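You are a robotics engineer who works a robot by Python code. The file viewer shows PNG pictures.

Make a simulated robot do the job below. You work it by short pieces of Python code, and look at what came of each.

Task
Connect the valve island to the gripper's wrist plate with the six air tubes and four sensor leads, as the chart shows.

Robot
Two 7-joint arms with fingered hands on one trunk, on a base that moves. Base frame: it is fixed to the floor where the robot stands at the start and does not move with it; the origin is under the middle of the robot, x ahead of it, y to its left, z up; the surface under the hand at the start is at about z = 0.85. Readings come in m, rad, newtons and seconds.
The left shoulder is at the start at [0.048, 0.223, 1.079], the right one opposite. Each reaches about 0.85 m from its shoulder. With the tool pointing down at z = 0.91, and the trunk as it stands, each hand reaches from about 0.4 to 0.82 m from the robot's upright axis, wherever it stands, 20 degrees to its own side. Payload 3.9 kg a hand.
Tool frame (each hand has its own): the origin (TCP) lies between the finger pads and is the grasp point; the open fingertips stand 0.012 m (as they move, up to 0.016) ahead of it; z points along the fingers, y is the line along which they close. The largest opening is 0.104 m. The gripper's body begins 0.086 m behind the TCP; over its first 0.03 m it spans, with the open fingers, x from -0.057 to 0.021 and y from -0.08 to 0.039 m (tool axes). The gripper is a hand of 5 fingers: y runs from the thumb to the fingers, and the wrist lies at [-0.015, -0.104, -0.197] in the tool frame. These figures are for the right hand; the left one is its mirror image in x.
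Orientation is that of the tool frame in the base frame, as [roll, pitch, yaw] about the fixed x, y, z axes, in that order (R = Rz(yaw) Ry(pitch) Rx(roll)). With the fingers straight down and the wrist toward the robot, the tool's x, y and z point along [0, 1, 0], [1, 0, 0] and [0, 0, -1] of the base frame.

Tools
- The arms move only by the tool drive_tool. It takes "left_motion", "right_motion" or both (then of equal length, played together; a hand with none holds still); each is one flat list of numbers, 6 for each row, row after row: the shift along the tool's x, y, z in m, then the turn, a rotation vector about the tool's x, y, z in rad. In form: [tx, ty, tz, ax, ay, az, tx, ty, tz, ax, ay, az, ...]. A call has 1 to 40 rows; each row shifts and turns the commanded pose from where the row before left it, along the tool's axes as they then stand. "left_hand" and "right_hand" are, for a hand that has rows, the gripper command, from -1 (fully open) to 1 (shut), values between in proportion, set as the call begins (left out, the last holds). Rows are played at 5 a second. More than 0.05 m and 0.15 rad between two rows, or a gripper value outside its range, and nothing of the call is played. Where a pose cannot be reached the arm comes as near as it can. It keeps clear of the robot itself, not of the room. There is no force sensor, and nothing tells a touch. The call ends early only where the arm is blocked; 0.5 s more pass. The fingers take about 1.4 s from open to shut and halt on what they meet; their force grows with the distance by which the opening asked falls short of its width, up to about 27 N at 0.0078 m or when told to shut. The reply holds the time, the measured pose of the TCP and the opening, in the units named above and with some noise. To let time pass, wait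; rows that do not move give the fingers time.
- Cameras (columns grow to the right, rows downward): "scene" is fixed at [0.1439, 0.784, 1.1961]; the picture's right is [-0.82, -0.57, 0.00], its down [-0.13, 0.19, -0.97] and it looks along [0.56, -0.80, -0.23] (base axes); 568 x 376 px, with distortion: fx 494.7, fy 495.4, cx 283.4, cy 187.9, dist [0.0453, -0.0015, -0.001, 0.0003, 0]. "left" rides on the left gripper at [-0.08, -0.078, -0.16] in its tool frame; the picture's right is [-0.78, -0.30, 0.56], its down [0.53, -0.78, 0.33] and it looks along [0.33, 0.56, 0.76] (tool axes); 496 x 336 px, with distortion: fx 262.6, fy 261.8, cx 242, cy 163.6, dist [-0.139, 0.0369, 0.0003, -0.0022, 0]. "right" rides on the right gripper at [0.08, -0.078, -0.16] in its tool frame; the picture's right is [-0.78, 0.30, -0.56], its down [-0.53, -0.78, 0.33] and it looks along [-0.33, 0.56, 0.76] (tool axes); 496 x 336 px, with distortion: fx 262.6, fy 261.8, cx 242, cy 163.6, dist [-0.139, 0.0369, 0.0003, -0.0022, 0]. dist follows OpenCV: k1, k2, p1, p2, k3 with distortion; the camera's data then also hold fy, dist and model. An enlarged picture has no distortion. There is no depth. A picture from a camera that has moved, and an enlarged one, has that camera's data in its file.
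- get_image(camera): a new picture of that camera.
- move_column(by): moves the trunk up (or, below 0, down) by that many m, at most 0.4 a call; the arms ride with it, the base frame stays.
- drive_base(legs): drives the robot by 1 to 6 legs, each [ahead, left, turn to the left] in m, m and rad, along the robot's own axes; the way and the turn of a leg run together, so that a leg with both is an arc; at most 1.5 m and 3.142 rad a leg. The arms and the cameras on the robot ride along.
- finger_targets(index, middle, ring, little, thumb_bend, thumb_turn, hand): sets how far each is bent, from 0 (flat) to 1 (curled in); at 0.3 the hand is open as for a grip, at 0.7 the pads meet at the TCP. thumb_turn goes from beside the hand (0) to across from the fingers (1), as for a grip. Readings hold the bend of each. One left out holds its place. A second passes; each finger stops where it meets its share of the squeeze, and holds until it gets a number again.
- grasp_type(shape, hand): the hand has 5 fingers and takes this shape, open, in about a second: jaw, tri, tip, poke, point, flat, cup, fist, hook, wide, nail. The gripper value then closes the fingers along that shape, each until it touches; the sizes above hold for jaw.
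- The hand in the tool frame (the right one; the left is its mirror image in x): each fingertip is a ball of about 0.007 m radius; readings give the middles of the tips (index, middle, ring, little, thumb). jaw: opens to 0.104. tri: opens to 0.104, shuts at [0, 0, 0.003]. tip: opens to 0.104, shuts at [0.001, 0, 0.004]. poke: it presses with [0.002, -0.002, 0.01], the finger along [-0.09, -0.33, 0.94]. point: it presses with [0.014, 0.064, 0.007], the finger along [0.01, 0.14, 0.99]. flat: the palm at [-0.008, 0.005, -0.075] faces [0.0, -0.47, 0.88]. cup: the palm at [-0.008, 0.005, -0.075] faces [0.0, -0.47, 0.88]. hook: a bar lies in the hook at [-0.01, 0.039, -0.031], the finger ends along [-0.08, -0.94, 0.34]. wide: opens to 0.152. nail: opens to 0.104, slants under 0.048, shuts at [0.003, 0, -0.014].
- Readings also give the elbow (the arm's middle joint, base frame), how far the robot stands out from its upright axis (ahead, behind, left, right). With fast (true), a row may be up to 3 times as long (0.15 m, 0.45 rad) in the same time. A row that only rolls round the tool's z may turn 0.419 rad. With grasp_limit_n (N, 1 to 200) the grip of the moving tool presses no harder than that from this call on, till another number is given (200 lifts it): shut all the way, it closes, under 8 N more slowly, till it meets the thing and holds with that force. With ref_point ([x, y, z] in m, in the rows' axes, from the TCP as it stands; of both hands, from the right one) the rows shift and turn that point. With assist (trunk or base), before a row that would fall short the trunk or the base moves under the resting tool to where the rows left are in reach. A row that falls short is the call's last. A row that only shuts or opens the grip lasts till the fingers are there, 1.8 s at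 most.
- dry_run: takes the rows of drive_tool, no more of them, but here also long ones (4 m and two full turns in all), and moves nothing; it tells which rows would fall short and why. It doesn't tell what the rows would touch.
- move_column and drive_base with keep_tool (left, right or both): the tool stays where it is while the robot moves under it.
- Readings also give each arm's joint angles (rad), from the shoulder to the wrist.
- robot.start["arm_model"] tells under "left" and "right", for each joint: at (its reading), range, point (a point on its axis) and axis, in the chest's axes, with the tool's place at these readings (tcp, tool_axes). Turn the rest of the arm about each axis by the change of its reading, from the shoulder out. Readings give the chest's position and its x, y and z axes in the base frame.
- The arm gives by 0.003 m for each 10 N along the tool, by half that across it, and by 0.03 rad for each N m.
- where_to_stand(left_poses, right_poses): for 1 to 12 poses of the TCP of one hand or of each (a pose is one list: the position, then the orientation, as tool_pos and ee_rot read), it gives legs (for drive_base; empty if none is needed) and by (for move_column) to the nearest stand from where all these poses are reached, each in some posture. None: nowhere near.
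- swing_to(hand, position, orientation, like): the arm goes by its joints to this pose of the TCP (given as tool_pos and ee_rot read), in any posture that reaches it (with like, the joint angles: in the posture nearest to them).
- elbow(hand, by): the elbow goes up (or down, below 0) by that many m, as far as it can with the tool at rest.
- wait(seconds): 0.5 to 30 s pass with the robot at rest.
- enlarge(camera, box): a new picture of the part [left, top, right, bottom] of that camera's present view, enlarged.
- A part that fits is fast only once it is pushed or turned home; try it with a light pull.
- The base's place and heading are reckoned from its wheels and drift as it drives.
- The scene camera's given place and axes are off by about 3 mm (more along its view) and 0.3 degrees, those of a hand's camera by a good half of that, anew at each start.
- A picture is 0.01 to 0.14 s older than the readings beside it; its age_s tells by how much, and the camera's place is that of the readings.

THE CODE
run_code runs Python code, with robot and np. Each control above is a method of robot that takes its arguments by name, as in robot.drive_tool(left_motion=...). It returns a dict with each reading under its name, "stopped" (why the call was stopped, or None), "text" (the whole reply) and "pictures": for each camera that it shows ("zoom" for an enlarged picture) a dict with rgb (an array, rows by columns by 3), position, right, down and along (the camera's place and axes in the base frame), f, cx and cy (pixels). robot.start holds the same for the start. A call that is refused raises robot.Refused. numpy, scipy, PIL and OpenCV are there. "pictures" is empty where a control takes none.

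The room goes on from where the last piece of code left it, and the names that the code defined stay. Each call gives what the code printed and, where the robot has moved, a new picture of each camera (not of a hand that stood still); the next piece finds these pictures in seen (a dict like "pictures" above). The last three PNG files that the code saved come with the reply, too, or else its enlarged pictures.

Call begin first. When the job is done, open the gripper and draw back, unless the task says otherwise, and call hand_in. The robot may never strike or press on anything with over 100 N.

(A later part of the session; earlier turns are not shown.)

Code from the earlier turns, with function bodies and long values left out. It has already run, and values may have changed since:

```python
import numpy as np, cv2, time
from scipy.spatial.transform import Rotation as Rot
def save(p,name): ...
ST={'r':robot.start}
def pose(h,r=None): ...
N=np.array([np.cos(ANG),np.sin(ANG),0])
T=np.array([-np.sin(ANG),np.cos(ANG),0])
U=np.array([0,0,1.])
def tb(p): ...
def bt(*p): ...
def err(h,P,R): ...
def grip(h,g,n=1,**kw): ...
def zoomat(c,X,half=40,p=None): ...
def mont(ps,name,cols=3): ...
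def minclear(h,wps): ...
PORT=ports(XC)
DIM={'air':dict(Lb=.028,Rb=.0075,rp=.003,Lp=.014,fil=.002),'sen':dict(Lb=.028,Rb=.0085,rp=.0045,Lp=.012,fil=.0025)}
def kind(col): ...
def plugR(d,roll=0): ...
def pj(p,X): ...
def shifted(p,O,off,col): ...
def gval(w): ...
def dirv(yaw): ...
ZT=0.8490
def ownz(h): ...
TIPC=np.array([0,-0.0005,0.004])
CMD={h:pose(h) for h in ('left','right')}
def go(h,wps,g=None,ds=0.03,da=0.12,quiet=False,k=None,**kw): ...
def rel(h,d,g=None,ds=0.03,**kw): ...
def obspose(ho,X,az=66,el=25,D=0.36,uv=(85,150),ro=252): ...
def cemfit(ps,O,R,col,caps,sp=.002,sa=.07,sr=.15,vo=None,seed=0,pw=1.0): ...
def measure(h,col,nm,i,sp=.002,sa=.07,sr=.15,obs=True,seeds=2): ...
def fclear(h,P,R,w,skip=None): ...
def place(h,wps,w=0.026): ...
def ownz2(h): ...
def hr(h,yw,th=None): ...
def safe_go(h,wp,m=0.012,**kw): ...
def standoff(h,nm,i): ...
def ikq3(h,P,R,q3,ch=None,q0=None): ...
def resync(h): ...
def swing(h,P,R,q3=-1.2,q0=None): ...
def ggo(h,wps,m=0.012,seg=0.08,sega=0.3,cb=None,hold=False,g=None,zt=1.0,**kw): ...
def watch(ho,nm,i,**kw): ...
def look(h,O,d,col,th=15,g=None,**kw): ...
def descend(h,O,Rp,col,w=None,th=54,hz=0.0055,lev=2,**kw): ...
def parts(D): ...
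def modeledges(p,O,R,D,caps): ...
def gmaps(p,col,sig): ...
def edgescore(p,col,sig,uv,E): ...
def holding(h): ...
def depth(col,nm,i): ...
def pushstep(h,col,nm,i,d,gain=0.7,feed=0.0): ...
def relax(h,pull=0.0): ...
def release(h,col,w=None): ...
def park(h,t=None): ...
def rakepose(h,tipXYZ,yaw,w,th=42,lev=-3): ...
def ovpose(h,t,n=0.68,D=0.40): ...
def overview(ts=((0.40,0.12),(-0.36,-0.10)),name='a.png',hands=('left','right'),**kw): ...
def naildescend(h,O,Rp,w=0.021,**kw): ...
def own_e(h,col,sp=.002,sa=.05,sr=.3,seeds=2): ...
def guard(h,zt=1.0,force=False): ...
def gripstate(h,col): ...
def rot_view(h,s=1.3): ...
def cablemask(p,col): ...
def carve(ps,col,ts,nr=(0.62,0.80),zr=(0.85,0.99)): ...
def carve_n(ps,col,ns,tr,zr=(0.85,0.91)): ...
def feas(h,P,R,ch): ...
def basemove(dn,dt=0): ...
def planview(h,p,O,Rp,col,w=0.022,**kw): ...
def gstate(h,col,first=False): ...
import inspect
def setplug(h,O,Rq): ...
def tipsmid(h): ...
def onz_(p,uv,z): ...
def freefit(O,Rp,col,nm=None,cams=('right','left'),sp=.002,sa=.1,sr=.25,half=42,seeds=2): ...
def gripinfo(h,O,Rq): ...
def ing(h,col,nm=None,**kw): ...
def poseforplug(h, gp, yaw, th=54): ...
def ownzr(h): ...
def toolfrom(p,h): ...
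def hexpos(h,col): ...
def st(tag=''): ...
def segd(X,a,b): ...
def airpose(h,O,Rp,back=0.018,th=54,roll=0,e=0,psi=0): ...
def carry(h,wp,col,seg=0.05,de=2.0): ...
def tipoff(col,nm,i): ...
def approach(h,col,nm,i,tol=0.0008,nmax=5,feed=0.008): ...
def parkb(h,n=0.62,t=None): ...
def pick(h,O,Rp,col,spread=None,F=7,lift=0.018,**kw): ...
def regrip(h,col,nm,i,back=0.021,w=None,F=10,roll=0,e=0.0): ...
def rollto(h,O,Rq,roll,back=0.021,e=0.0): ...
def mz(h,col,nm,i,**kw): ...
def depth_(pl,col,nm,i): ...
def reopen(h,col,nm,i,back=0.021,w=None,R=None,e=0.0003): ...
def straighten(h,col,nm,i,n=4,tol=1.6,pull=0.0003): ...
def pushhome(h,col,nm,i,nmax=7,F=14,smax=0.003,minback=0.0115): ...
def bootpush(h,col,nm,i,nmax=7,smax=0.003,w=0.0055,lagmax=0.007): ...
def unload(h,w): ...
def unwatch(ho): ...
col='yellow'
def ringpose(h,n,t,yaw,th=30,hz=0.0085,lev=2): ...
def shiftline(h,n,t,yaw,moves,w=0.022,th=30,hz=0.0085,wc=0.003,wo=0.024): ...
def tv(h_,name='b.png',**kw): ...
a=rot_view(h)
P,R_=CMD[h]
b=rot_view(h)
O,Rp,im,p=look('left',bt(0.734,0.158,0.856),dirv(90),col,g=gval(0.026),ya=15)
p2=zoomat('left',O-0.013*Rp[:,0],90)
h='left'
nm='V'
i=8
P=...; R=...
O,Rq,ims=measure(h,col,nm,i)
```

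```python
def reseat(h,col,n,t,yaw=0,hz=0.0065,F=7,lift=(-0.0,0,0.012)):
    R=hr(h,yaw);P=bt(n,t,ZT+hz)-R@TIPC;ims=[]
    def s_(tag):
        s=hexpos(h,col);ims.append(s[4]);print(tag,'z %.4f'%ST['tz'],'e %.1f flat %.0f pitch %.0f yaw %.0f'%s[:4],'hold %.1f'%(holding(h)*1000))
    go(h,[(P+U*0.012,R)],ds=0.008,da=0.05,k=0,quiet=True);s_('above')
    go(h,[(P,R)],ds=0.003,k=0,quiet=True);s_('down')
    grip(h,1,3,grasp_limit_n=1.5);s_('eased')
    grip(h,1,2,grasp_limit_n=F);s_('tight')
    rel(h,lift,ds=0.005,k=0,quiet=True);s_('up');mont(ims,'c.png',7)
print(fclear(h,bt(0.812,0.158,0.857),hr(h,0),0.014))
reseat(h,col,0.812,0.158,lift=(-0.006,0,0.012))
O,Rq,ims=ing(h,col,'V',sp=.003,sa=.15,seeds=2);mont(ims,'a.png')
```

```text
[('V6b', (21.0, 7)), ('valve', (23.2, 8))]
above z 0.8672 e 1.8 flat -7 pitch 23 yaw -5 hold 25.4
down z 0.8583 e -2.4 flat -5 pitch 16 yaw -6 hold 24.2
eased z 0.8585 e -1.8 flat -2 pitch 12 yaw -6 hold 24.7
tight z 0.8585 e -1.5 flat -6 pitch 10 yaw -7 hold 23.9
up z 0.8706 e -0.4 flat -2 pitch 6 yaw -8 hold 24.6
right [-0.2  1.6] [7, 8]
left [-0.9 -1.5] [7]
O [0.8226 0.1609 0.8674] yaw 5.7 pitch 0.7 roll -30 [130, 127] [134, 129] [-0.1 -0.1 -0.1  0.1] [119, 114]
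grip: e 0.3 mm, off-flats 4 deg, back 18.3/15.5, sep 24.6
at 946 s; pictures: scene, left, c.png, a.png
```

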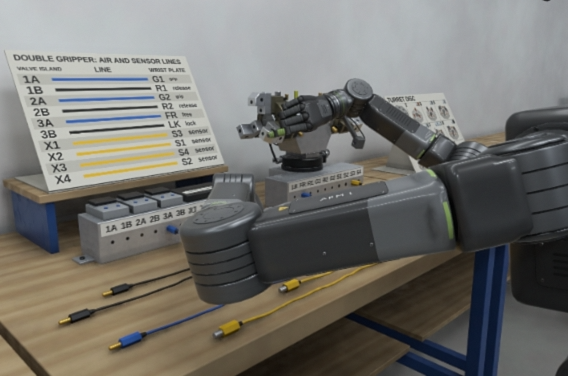

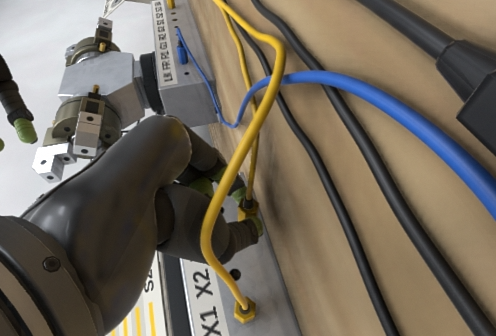

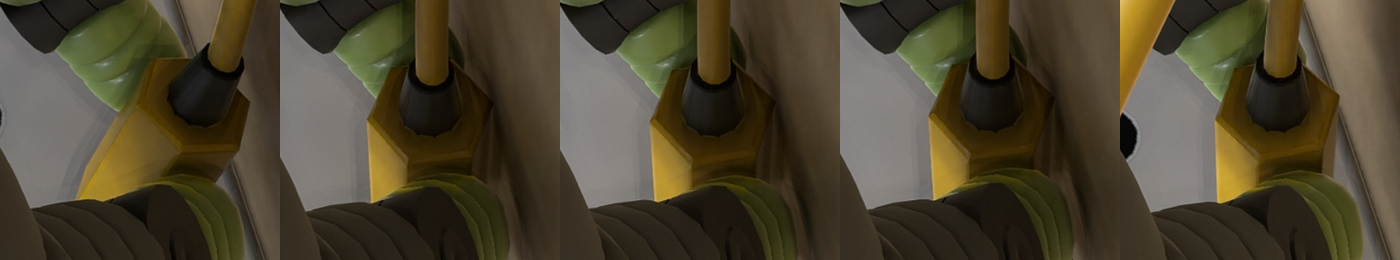

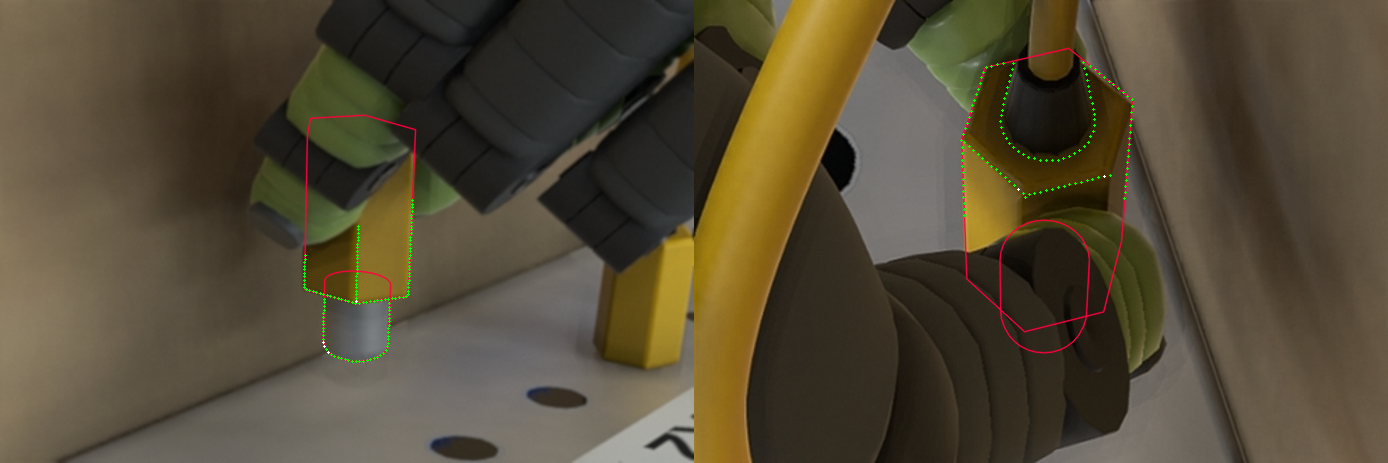

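```python
go(h,[(bt(0.798,0.160,0.8885),hr(h,-3))],ds=0.008,k=0,quiet=True)
ims=approach(h,col,nm,i);mont(ims,'a.png',2)
```

```text
yaw 2.6 pitch 2.8 roll -29 tip-hole mm [-17.1   0.1   0.7] good [99, 144] [126, 145] [ 0. -0.  0. -0.] score [117] | [-18.9 -14.1  -0.1] [-16.2  10.2   1.5] w 0.01 
yaw 2.9 pitch 5.6 roll -28 tip-hole mm [-2.   2.   2.2] good [111, 134] [134, 135] [-0. -0. -0. -0.] score [114] | [-19.3 -13.4   1.3] [-15.1  10.8   2.6] w 0.01 
yaw -1.5 pitch 12.0 roll -27 tip-hole mm [-3.6 -0.6  6.3] good [120, 123] [135, 123] [-0.   0.   0.  -0.1] score [101] | [-18.  -15.6   1.1] [-13.7   8.3   1.7] w 0.0102 
yaw 1.0 pitch 4.6 roll -27 tip-hole mm [-2.8  0.4  0.8] good [122, 118] [138, 120] [ 0.  -0.   0.1 -0. ] score [112] | [-17.3 -15.3   1.8] [-13.8   9.7   2.7] w 0.0115 
yaw 2.0 pitch 2.7 roll -27 tip-hole mm [-3.1  0.8  0.9] good [114, 123] [135, 126] [ 0.  -0.   0.1  0.2] score [111] | [-19.3 -15.6   3.2] [-14.9   9.3   3.9] w 0.0115 
yaw 1.5 pitch 1.4 roll -27 tip-hole mm [-3.1  0.2 -0.2] good [109, 127] [128, 128] [0.  0.  0.1 0. ] score [110] | [-20.2 -15.3   2.6] [-15.2   8.9   2.5] w 0.0098 
left at [0.8218 0.1617 0.8917] err mm [-0.9 -1.  -1.2] deg [ 0.1 -0.2  0.2] w 0.0099
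yaw -0.1 pitch 3.9 roll -28 tip-hole mm [1.9 1.5 0.2] good [135, 130] [171, 133] [-0.  -0.   0.  -0.2] score [113] | [-14.3 -13.5   3.7] [-9.5  7.3  2.9] w 0.0099 
depth 1.9
at 958 s; pictures: scene, left, a.png
```

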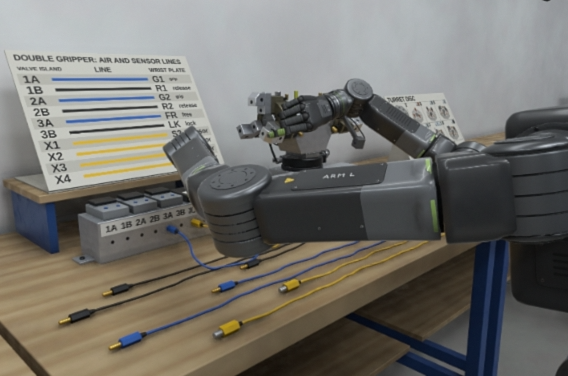

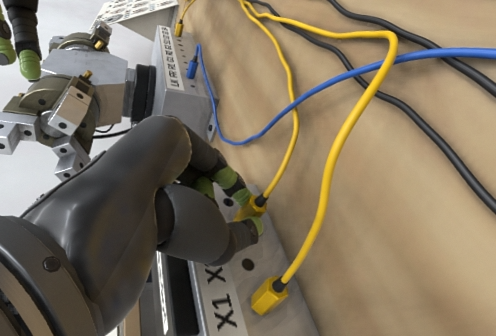

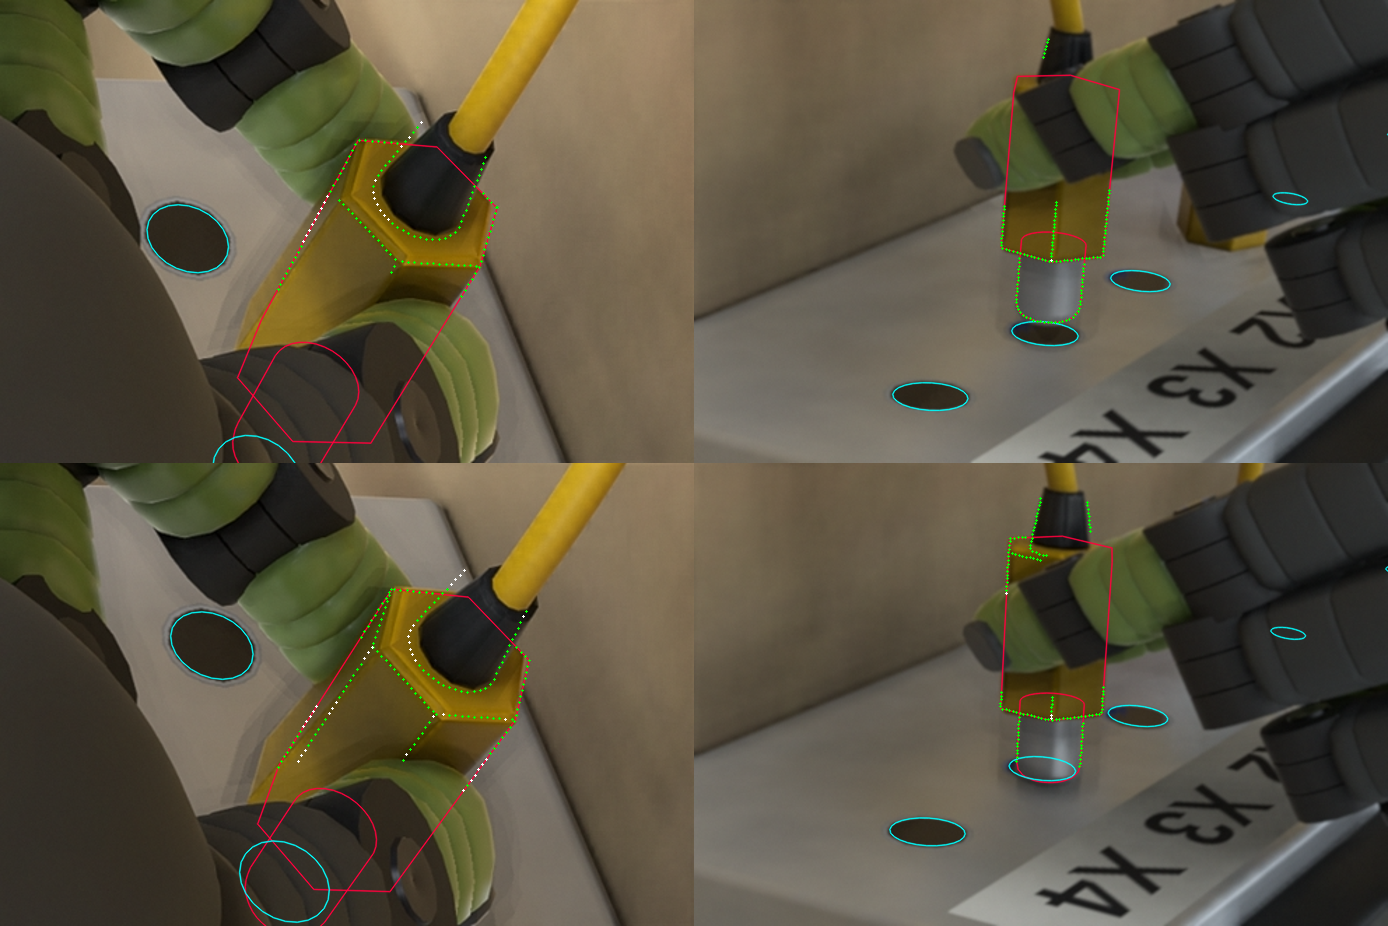

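```python
rel(h,(-0.005,0,0),ds=0.003,k=0)
O,Rq,ims=measure(h,col,nm,i,sp=.003,sa=.12,sr=.2,seeds=3);gripinfo(h,O,Rq)
P,R=CMD[h];print('hand theta',np.degrees(np.arccos(-R[2,2])),tb(R[:,1]),fclear(h,P,R,0.014))
mont(ims,'a.png');save(rot_view('right'),'b.png')
```

```text
left at [0.8155 0.1598 0.891 ] err mm [ 0.4  0.8 -0.5] deg [ 0.1 -0.   0.2] w 0.0101
own holes [ 0.2 -0.8] [9] | obs holes [-0.2  1.5] [7, 8, 9]
O [0.8324 0.1605 0.8884] yaw -4.4 pitch 9.1 roll -29 tip-hole mm [-1.8 -2.8  3.7] good [157, 136] [164, 140] [-0.1  0.  -0.1 -0.1] score [134, 134, 134] spread 0.0
tips in plug [-15.7 -14.5   1.6] [-13.    7.9   1.4] w 0.0101
grip: e 1.5 mm, off-flats -2 deg, back 15.7/13.0, sep 22.6
hand theta 31.61933646916963 [-0.1361 -0.9876  0.0787] [('valve2', (7.6, 15)), ('valve', (18.0, 13))]
at 959 s; pictures: scene, left, a.png, b.png
```

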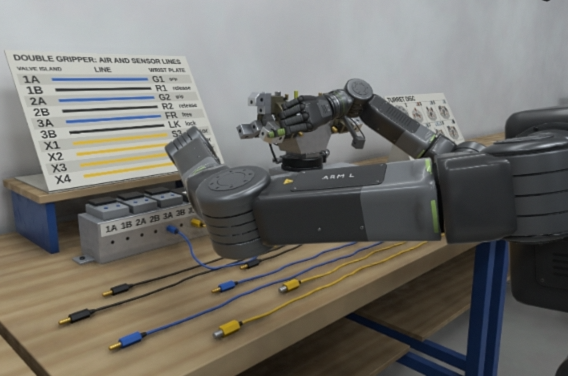

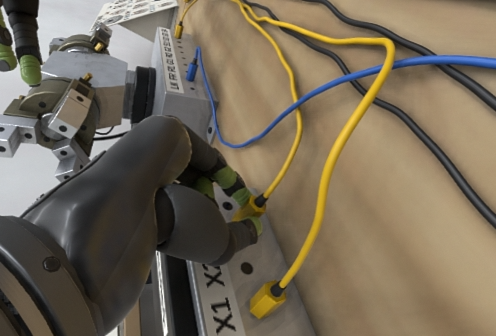

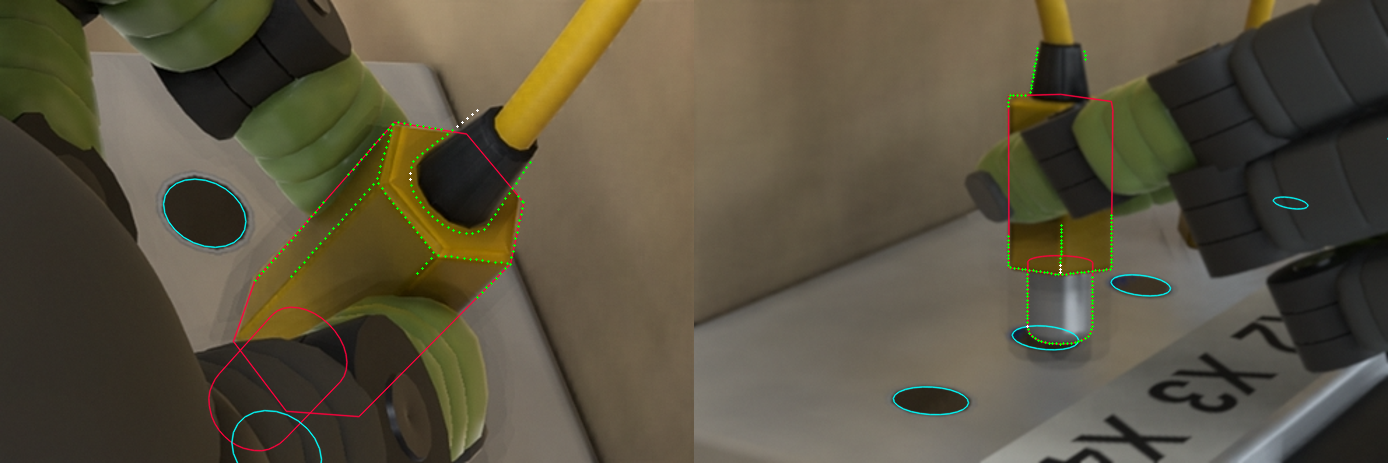

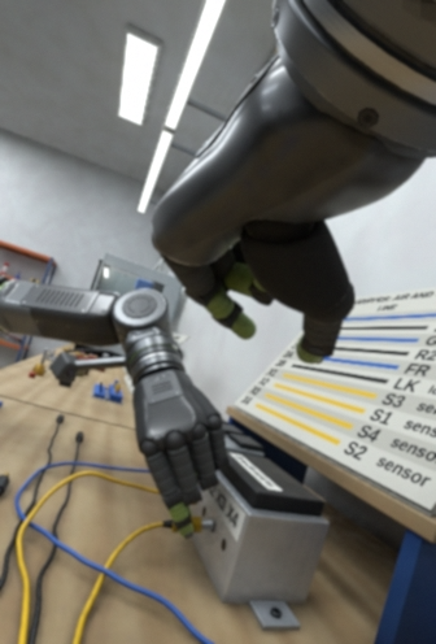

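```python
def shift_tip(h,col,nm,i,gap,dyaw=0,gain=1.0):
    O,Rq,(Pc,Rcm)=ST['plug'];tip=O+Rq[:,0]*(DIM[kind(col)]['Lp']-0.001);X=PORT[nm][i]-N*(gap+0.001)
    dR=Rot.from_euler('z',dyaw,degrees=True).as_matrix();go(h,[(tip+(X-tip)*gain+dR@(Pc-tip),dR@Rcm)],ds=0.003,da=0.04,k=0,quiet=True)
shift_tip(h,col,nm,i,0.0015,dyaw=4);O,Rq,ims=mz(h,col,nm,i,sp=.002,sa=.07)
shift_tip(h,col,nm,i,0.001,gain=0.8);O,Rq,ims=mz(h,col,nm,i,sp=.002,sa=.07);mont(ims,'a.png')
```

```text
yaw -1.0 pitch 9.7 roll -29 tip-hole mm [-2.9 -0.4  0.9] good [174, 143] [175, 148] [-0.   0.   0.  -0.1] score [141] | [-13.9 -15.3   2.1] [-11.5   7.2   1.9] w 0.0102 
yaw -0.5 pitch 9.0 roll -29 tip-hole mm [-0.3  0.9 -1. ] good [170, 141] [175, 145] [-0.1  0.  -0.1 -0.2] score [139] | [-14.1 -14.9   1.6] [-11.5   7.6   1.4] w 0.0102
at 961 s; pictures: scene, left, a.png
```

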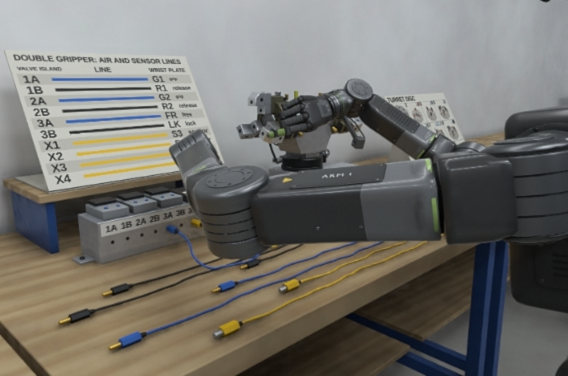

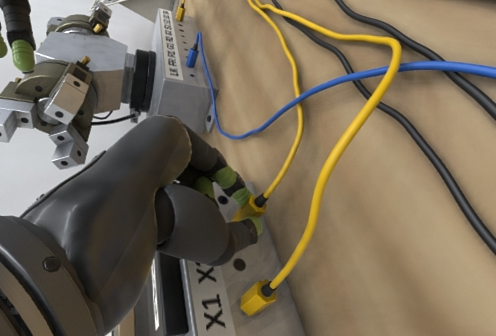

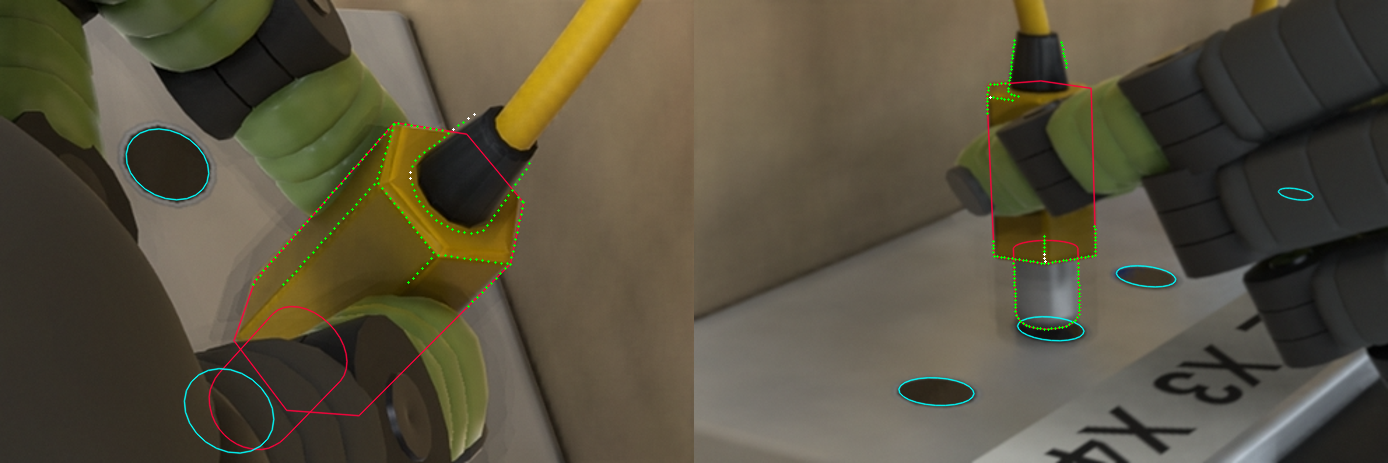

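```python
P,R=CMD[h]
go(h,[(P+bt(0.0015,-0.0005,0.0012),R),(P+bt(0.004,-0.0005,0.0032),R)],ds=0.0015,k=0)
O,Rq,ims=mz(h,col,nm,i,sp=.002,sa=.07);mont(ims,'a.png');print(fclear(h,*CMD[h],0.014))
```

```text
left at [0.8227 0.1606 0.8905] err mm [-1.1  0.6 -0.9] deg [ 0.2 -0.3  0. ] w 0.0102
yaw -0.7 pitch 3.3 roll -29 tip-hole mm [ 2.9  0.3 -0.1] good [168, 118] [179, 120] [-0.   0.  -0.  -0.1] score [127] | [-13.  -14.9   1.8] [-10.5   7.5   1.9] w 0.0102 
[('valve2', (1.9, 15)), ('valve', (12.6, 13))]
at 963 s; pictures: scene, left, a.png
```

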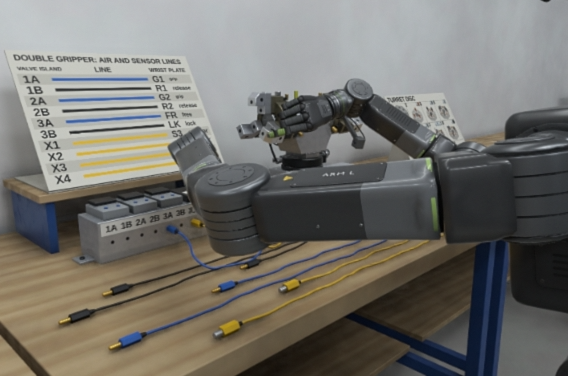

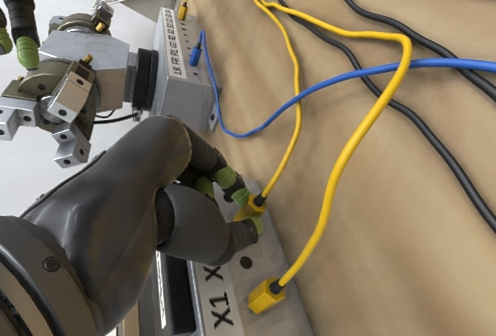

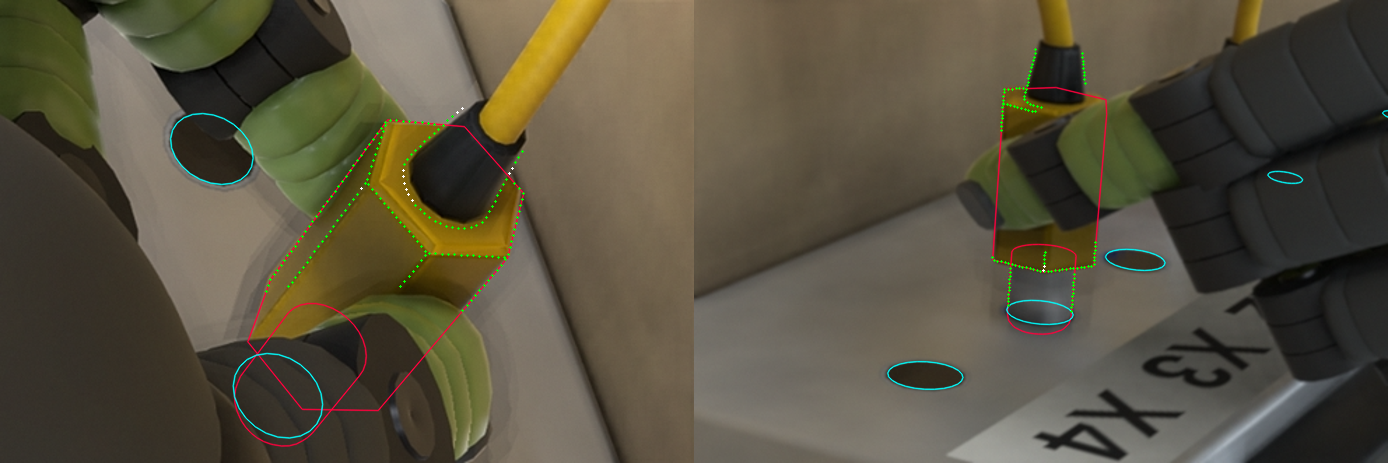

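```python
def pivot(h,dth,d):
    Pc,Rcm=CMD[h];c=Pc+Rcm@TIPC;dR=Rot.from_rotvec(-T*np.radians(dth)).as_matrix();O,Rq,_=ST['plug']
    go(h,[(c+bt(d)+dR@(Pc-c),dR@Rcm)],ds=0.0012,da=0.035,k=0);setplug(h,O+N*d[0],Rq)
    print('theta',np.degrees(np.arccos(-CMD[h][1][2,2])).round(1),fclear(h,*CMD[h],0.014))
pivot(h,7,(0.0022,0,0.001));O,Rq,ims=mz(h,col,nm,i,sp=.002,sa=.07)
pivot(h,7,(0.002,0,0.0004));O,Rq,ims=mz(h,col,nm,i,sp=.002,sa=.07);mont(ims,'a.png')
```

```text
left at [0.8235 0.161  0.8904] err mm [-0.1  0.3 -0.1] deg [ 0.3 -0.1  0.2] w 0.0094
theta 38.5 [('valve2', (7.4, 15)), ('valve', (11.6, 4))]
yaw 1.7 pitch 0.8 roll -27 tip-hole mm [ 4.1  1.4 -0.7] good [118, 92] [131, 95] [ 0.  -0.   0.1 -0. ] score [107] | [-14.3 -13.    1.8] [-10.1   7.8   1.8] w 0.0094 
left at [0.8234 0.1608 0.8909] err mm [ 1.6  0.5 -0.5] deg [-0.1 -0.5  0.1] w 0.0103
theta 45.4 [('valve', (9.6, 4)), ('valve2', (13.2, 15))]
yaw -1.2 pitch 2.7 roll -28 tip-hole mm [ 5.1  1.1 -0.2] good [128, 68] [129, 69] [-0.   0.  -0.1 -0.2] score [97] | [-14.3 -14.3   2.8] [-12.5   6.2   3.8] w 0.0103
at 965 s; pictures: scene, left, a.png
```

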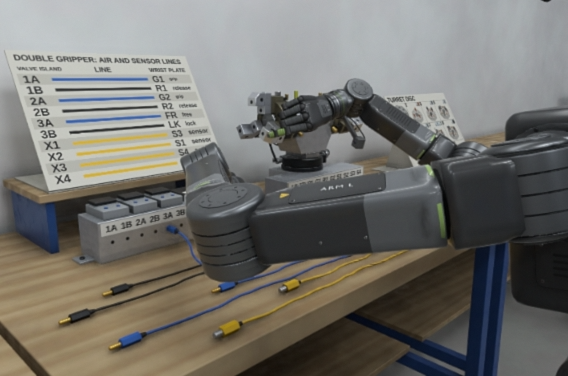

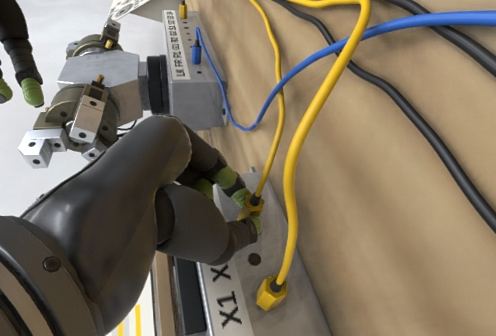

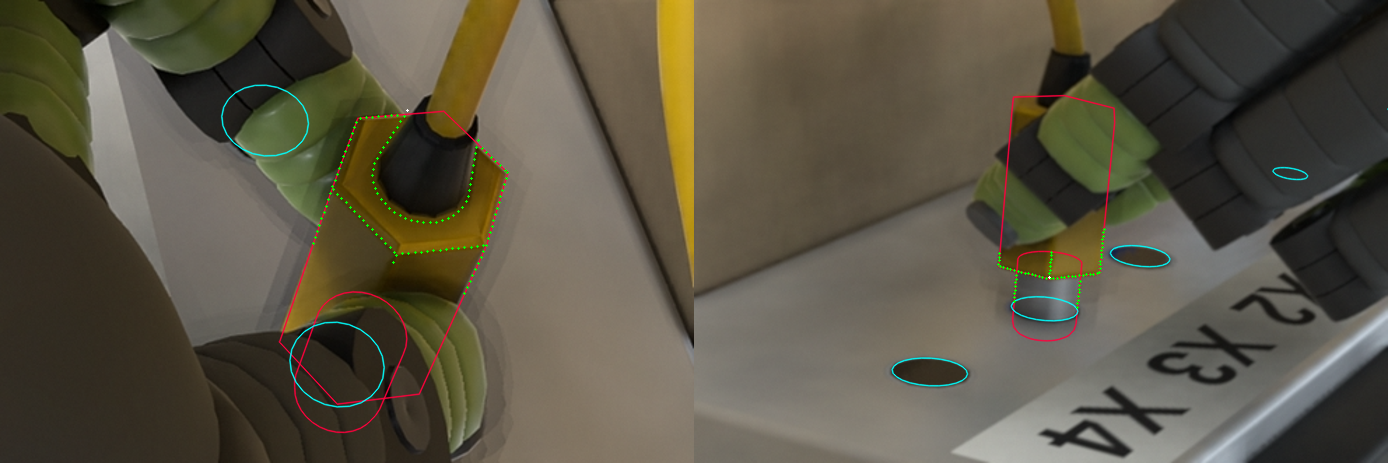

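```python
def feed(h,col,nm,i,target,nmax=4,F=None,smax=0.0025):
    sg=1 if h=='left' else -1;ims=None
    for k in range(nmax):
        O,Rq,_=ST['plug'];a=tb(Rq[:,0])[1:];d0=depth(col,nm,i);c=np.clip(a*0.025*0.7,-0.001,0.001)
        rel(h,(smax,c[0]+sg*0.0002,c[1]),ds=0.002,k=0,quiet=True,**({'grasp_limit_n':F} if F else {}))
        ims=mz(h,col,nm,i)[2];lag=err(h,*CMD[h])[0][0];O,Rq,_=ST['plug'];m=plugR(Rq[:,0]).T@(tipsmid(h)-O)
        print('>> depth %.1f lag %.1f hold %.1f e %.1f back %.1f'%(depth(col,nm,i)*1000,lag*1000,holding(h)*1000,m[2]*1000,-m[0]*1000))
        if holding(h)<0.018 or ST['score']<45 or abs(m[2])>0.0055: print('SLIP?');break
        if depth(col,nm,i)>target or lag>0.004 or -m[0]<0.009: break
    return ims
ims=feed(h,col,nm,i,0.0072,nmax=2);mont(ims,'a.png')
```

```text
yaw -0.3 pitch 1.8 roll -28 tip-hole mm [ 7.2  1.  -0. ] good [131, 64] [131, 64] [-0.1  0.  -0.1 -0.2] score [95] | [-14.6 -13.5   2.5] [-12.5   7.    3.5] w 0.0103 
>> depth 7.2 lag 2.0 hold 20.6 e 3.0 back 13.6
at 966 s; pictures: scene, a.png
```

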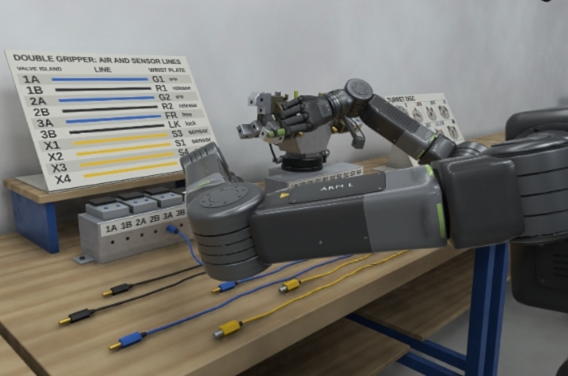

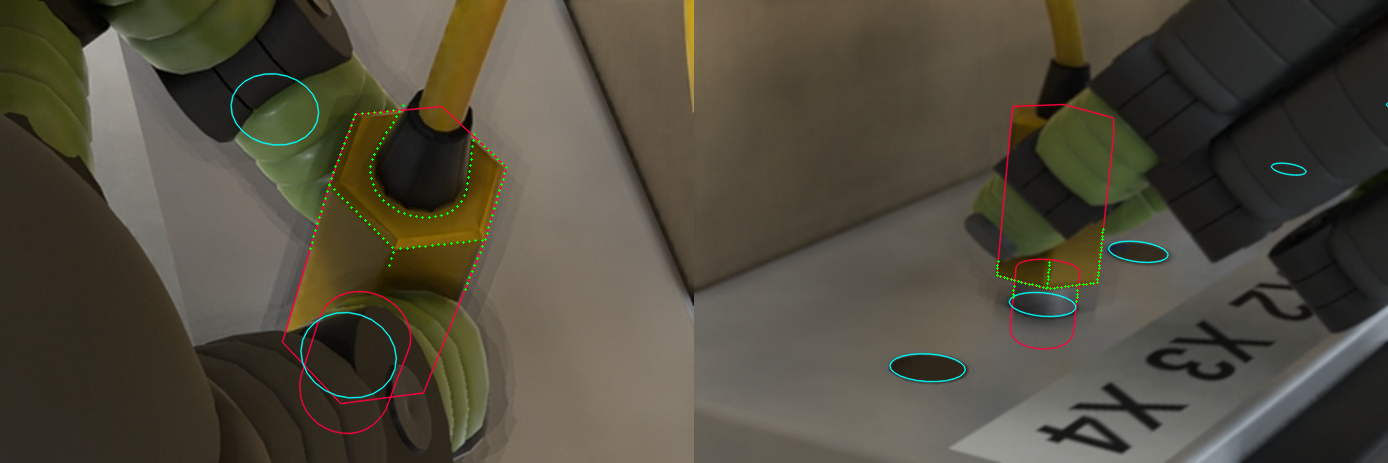

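```python
ims=feed(h,col,nm,i,0.0085,nmax=2,F=9)
def toboot(h,col,nm,i,w=None,e=0.001,R=None,back=0.034):
    O,Rq,_=ST['plug'];w=w or (0.020 if col=='yellow' else 0.018)
    P,_=pose(h);go(h,[(P*0.7+CMD[h][0]*0.3,CMD[h][1])],g=gval(w),k=0,quiet=True,grasp_limit_n=5);grip(h,gval(w),3)
    R=hr(h,0) if R is None else R;tg=lambda O,Rq:O-Rq[:,0]*back+U*e
    go(h,[(tg(O,Rq)-R@TIPC,R)],ds=0.004,da=0.05,k=0,quiet=True)
    for k in range(3):
        setplug(h,O,Rq);O,Rq,ims=mz(h,col,nm,i)
        if ST['score']<60: raise RuntimeError('plug not seen')
        Pp,Rp_=toolfrom(ownz(h),h);d=tb(tg(O,Rq)-(Pp+Rp_@TIPC));print('  to go',(d*1000).round(1))
        if abs(d[2])<0.001 and abs(d[1])<0.002 and abs(d[0])<0.002: break
        rel(h,d*0.8,ds=0.003,k=0,quiet=True)
    grip(h,gval(0.005),5,grasp_limit_n=3);setplug(h,O,Rq);return ims+mz(h,col,nm,i)[2]
ims+=toboot(h,col,nm,i);mont(ims,'a.png',2)
```

```text
yaw 0.5 pitch 0.9 roll -28 tip-hole mm [ 8.   1.3 -0.2] good [131, 56] [133, 59] [-0.1  0.  -0.1 -0.3] score [93] | [-14.2 -14.    2.1] [-11.8   6.8   3.2] w 0.0107 
>> depth 8.0 lag 2.3 hold 20.9 e 2.6 back 13.0
yaw 0.3 pitch 0.2 roll -28 tip-hole mm [ 8.4  0.7 -0.2] good [140, 45] [140, 47] [-0.   0.  -0.  -0.2] score [93] | [-12.1 -13.6   2.3] [-9.7  7.2  3.5] w 0.0113 
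>> depth 8.4 lag 2.3 hold 20.9 e 2.9 back 10.9
yaw 1.3 pitch -0.1 roll -28 tip-hole mm [ 8.2  1.2 -0.2] good [86, 160] [112, 161] [-0. -0. -0. -0.] score [128] | [-31.8 -17.2   2.7] [-31.5  17.8   1.7] w 0.0188 
  to go [ 1.5 -1.4  1.4]
yaw 1.6 pitch 0.2 roll -28 tip-hole mm [ 8.1  1.2 -0.1] good [86, 151] [113, 153] [-0. -0. -0. -0.] score [126] | [-31.2 -17.4   3. ] [-30.8  17.6   2. ] w 0.0188 
  to go [-0.4 -1.  -1.4]
yaw 1.9 pitch 0.0 roll -29 tip-hole mm [ 8.2  1.4 -0.2] good [70, 153] [92, 153] [-0. -0. -0. -0.] score [120] | [-31.6 -19.4   3.4] [-30.9  15.6   2.5] w 0.0188 
  to go [-0.5 -1.   1.1]
yaw 1.6 pitch 0.8 roll -29 tip-hole mm [ 8.5  1.7 -0.5] good [3, 180] [15, 180] [ 0.   0.  -0.1 -0. ] score [99] | [-35.3 -12.3   2.1] [-34.7   6.8   3.5] w 0.0066
at 975 s; pictures: scene, left, a.png
```

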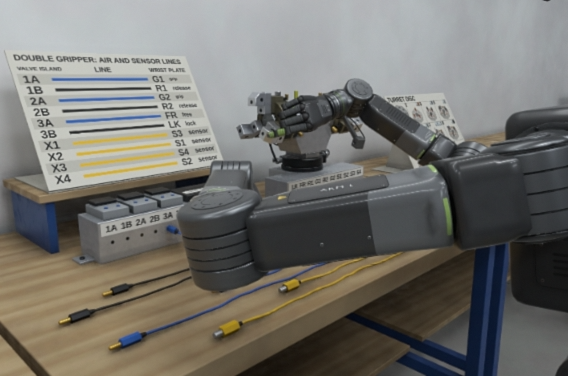

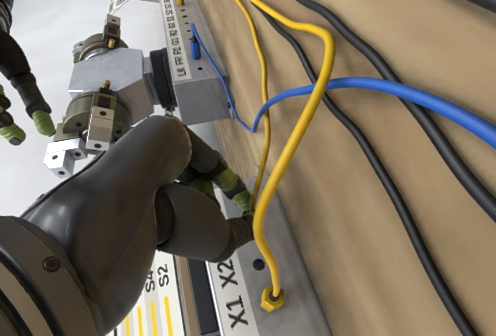

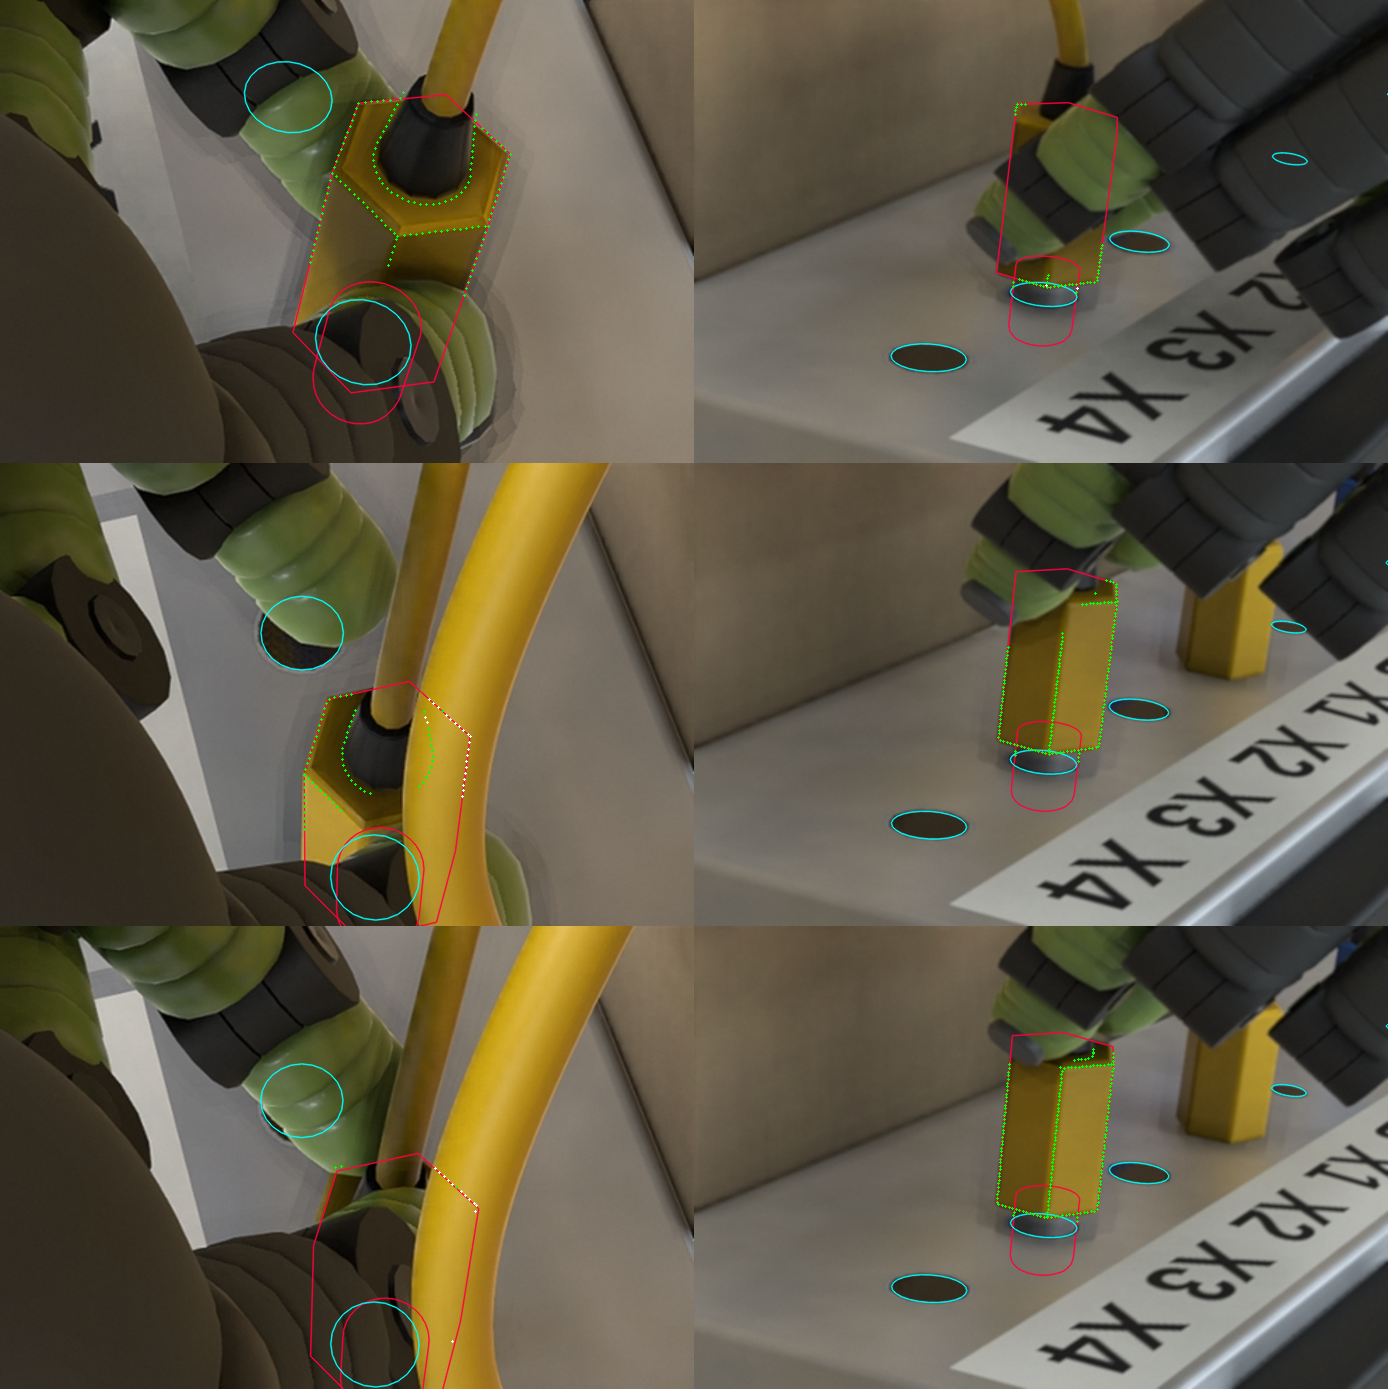

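```python
rel(h,(0.001,0,-0.0015),ds=0.002,k=0,quiet=True)
ims=bootpush(h,col,nm,i);mont(ims,'a.png',2)
```

```text
yaw 3.9 pitch 1.7 roll -30 tip-hole mm [ 9.   3.6 -1.7] good [15, 149] [23, 149] [ 0. -0.  0. -0.] score [91] | [-33.9 -12.9   3.9] [-33.3   4.6   3.5] w 0.0056 
>> remaining 3.9 lag 2.2 hold 17.5 e 3.7 back 33.6
yaw 6.1 pitch 0.2 roll -29 tip-hole mm [ 9.2  5.1 -2.4] good [27, 139] [45, 141] [ 0. -0.  0.  0.] score [96] | [-32.7  -9.7   3.7] [-32.2   6.3   4.4] w 0.0065 
>> remaining 3.7 lag 0.3 hold 16.1 e 4.1 back 32.4
yaw 6.2 pitch -0.6 roll -29 tip-hole mm [ 8.9  5.1 -2.4] good [23, 139] [41, 146] [ 0. -0.  0.  0.] score [95] | [-33.5 -11.7   2.9] [-33.4   6.3   3.8] w 0.0022 
>> remaining 4.0 lag 2.1 hold 18.1 e 3.3 back 33.5
yaw 6.7 pitch -1.8 roll -29 tip-hole mm [ 9.1  6.1 -2.8] good [18, 143] [53, 148] [-0.  0. -0. -0.] score [93] | [-33.4  -9.4   2.8] [-32.6   8.7   3.4] w 0.0016 
>> remaining 3.8 lag 1.4 hold 18.1 e 3.1 back 33.0
yaw 5.7 pitch -1.8 roll -30 tip-hole mm [ 9.1  5.9 -2.6] good [15, 144] [34, 147] [-0.   0.  -0.1 -0. ] score [91] | [-32.6  -8.9   2.4] [-31.8   9.7   3.2] w 0.0033 
>> remaining 3.8 lag 0.8 hold 18.6 e 2.8 back 32.2
left at [0.8085 0.1651 0.8908] err mm [ 1.1  3.1 -2.3] deg [ 0.1 -0.1  0.3] w 0.0034
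yaw 5.7 pitch -2.3 roll -30 tip-hole mm [ 9.3  6.6 -2.9] good [20, 140] [51, 148] [-0.  0. -0. -0.] score [93] | [-33.  -11.    1.8] [-32.4   8.6   3. ] w 0.0034 
>> remaining 3.6 lag 1.1 hold 19.6 e 2.4 back 32.7
left at [0.8077 0.1655 0.8906] err mm [ 2.   4.2 -3.2] deg [ 0.1 -0.1  0.3] w 0.0038
yaw 4.9 pitch -1.9 roll -30 tip-hole mm [ 9.3  6.5 -2.7] good [19, 145] [33, 155] [-0.   0.  -0.1 -0. ] score [93] | [-33.7 -10.9   1.7] [-33.3   8.7   2.8] w 0.0038 
>> remaining 3.6 lag 2.0 hold 19.6 e 2.3 back 33.5
at 980 s; pictures: scene, left, a.png
```

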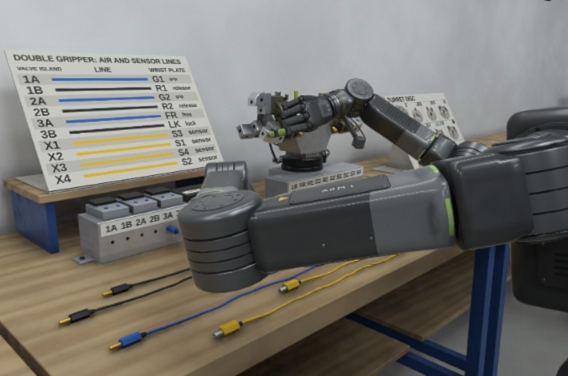

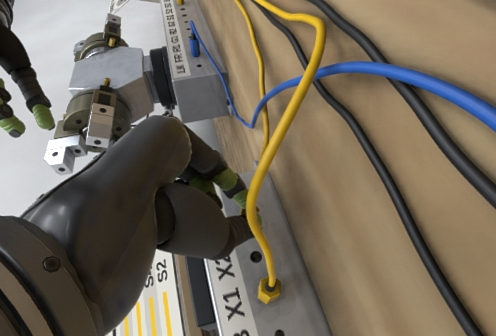

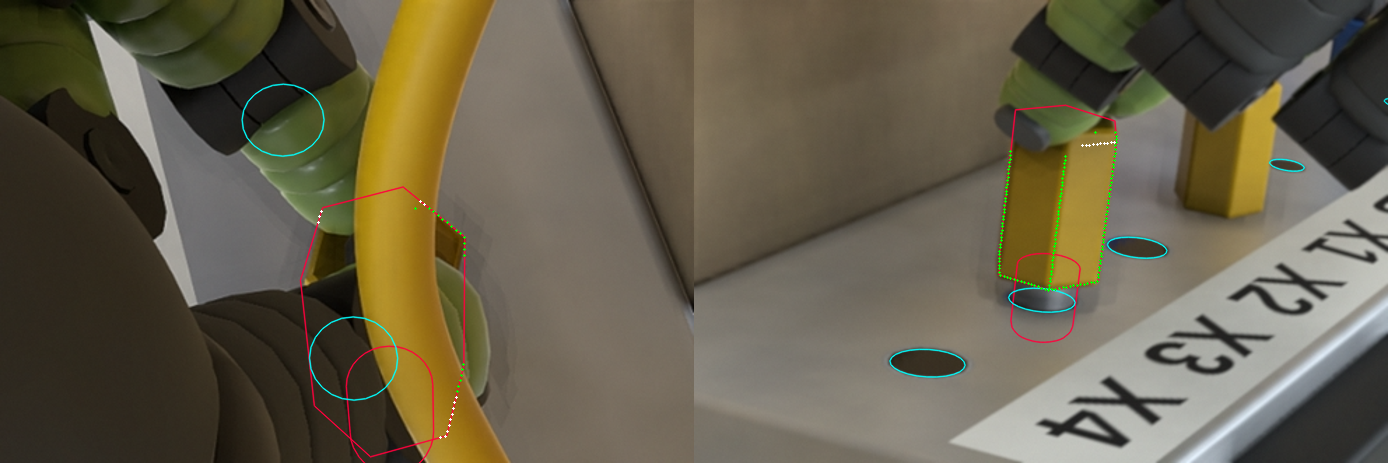

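```python
P,R=CMD[h];p=tb(P);go(h,[(bt(p[0]-0.001,0.162,0.889),R)],ds=0.003,k=0)
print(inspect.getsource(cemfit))
```

```text
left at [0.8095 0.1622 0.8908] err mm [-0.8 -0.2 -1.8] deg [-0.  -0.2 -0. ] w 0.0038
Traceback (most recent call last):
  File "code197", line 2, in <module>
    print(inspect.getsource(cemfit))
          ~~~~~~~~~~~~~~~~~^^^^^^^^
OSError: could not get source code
at 981 s; pictures: scene, left
```

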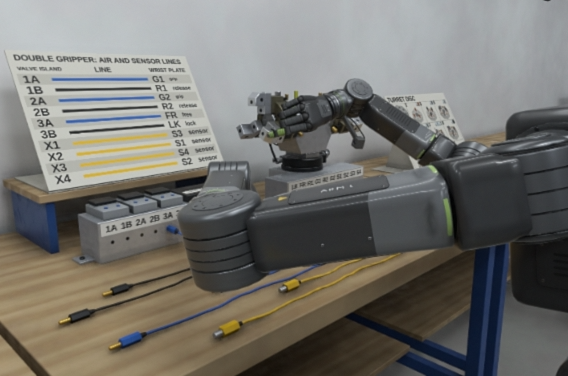

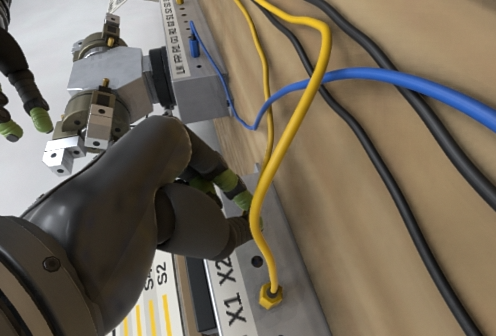

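```python
ST['pin']=None
def cemfit(ps,O,R,col,caps,sp=.002,sa=.07,sr=.15,vo=None,seed=0,pw=1.0):
    D=DIM[kind(col)];rs=np.random.RandomState(seed);nv=len(ps);vo=vo if vo is not None else [.0003]*nv;pin=ST.get('pin') if nv>1 else None
    if pin is not None: vo=[max(v,.0004) for v in vo]
    c0=np.array([-0.012,0,0]);C0=O+R@c0;s0=np.r_[[sp]*3,sr,sa,sa,np.repeat(vo,2)];mu=np.zeros(6+2*nv);Cv=np.diag(s0**2)
    def con(Os,d):
        if pin is None: return Os
        return pin+d*(((Os-pin)@N)/(d@N))[...,None]
    def un(x): Rq=R@Rot.from_rotvec(x[3:6]).as_matrix();return con(C0+x[:3]-Rq@c0,Rq[:,0]),Rq
    for it,smm in enumerate([1,1,1,.7,.7,.7,.45,.45,.45,.3,.3,.3,.2,.2,.2,.2,.2,.2]):
        o,r=un(mu);Xs=rs.multivariate_normal(mu,Cv,500);Xs[0]=mu;Rs=R@Rot.from_rotvec(Xs[:,3:6]).as_matrix();Os=con(C0+Xs[:,:3]-Rs@c0,Rs[:,:,0]);sc=-pw*0.5*((Xs/s0)**2).sum(1);info=[]
        if pin is not None: sc-=0.5*(1-(Rs[:,:,0]@N)**2)/0.03**2
        for vi,p in enumerate(ps):
            E,s=modeledges(p,o,r,D,caps)
            if not len(E): info.append((E,None,None));continue
            Xw=Os[:,None]+np.einsum('sij,nj->sni',Rs,E[:,1:4]);uv=pj(p,Xw.reshape(-1,3)).reshape(len(Xs),-1,2)+Xs[:,None,6+2*vi:8+2*vi]*s
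            es=edgescore(p,col,round(max(0.8,smm*s/1000),1),uv,E);sc+=es.sum(1);info.append((E,es[0],uv[0]))
        el=Xs[np.argsort(-sc)[:50]];Cv=0.6*np.cov((el-mu*0).T)+0.25*Cv+0.3*np.outer(el.mean(0)-mu,el.mean(0)-mu);mu=el.mean(0)
    o,r=un(mu);return o,r,dict(score=float(sc[0]),off=(mu[6:]*1000).round(1),n=[len(i[0]) for i in info],good=[int((i[1]>0.15).sum()) if i[1] is not None else 0 for i in info],info=info,ps=[shifted(p,o,mu[6+2*i:8+2*i],col) for i,p in enumerate(ps)])
def inport(nm,i): ST['pin']=None if nm is None else PORT[nm][i]+N*0.002
inport(nm,i);setplug(h,PORT[nm][i]-N*0.0045,plugR(N,np.radians(-29)))
O,Rq,ims=mz(h,col,nm,i);mont(ims,'a.png')
```

```text
yaw -1.7 pitch 3.3 roll -29 tip-hole mm [ 8.3 -0.2  0.4] good [10, 145] [19, 146] [ 0.2  0.2  0.  -0.1] score [84] | [-29.8 -10.7   3.3] [-31.9   7.4   4.4] w 0.0038
at 981 s; pictures: a.png
```

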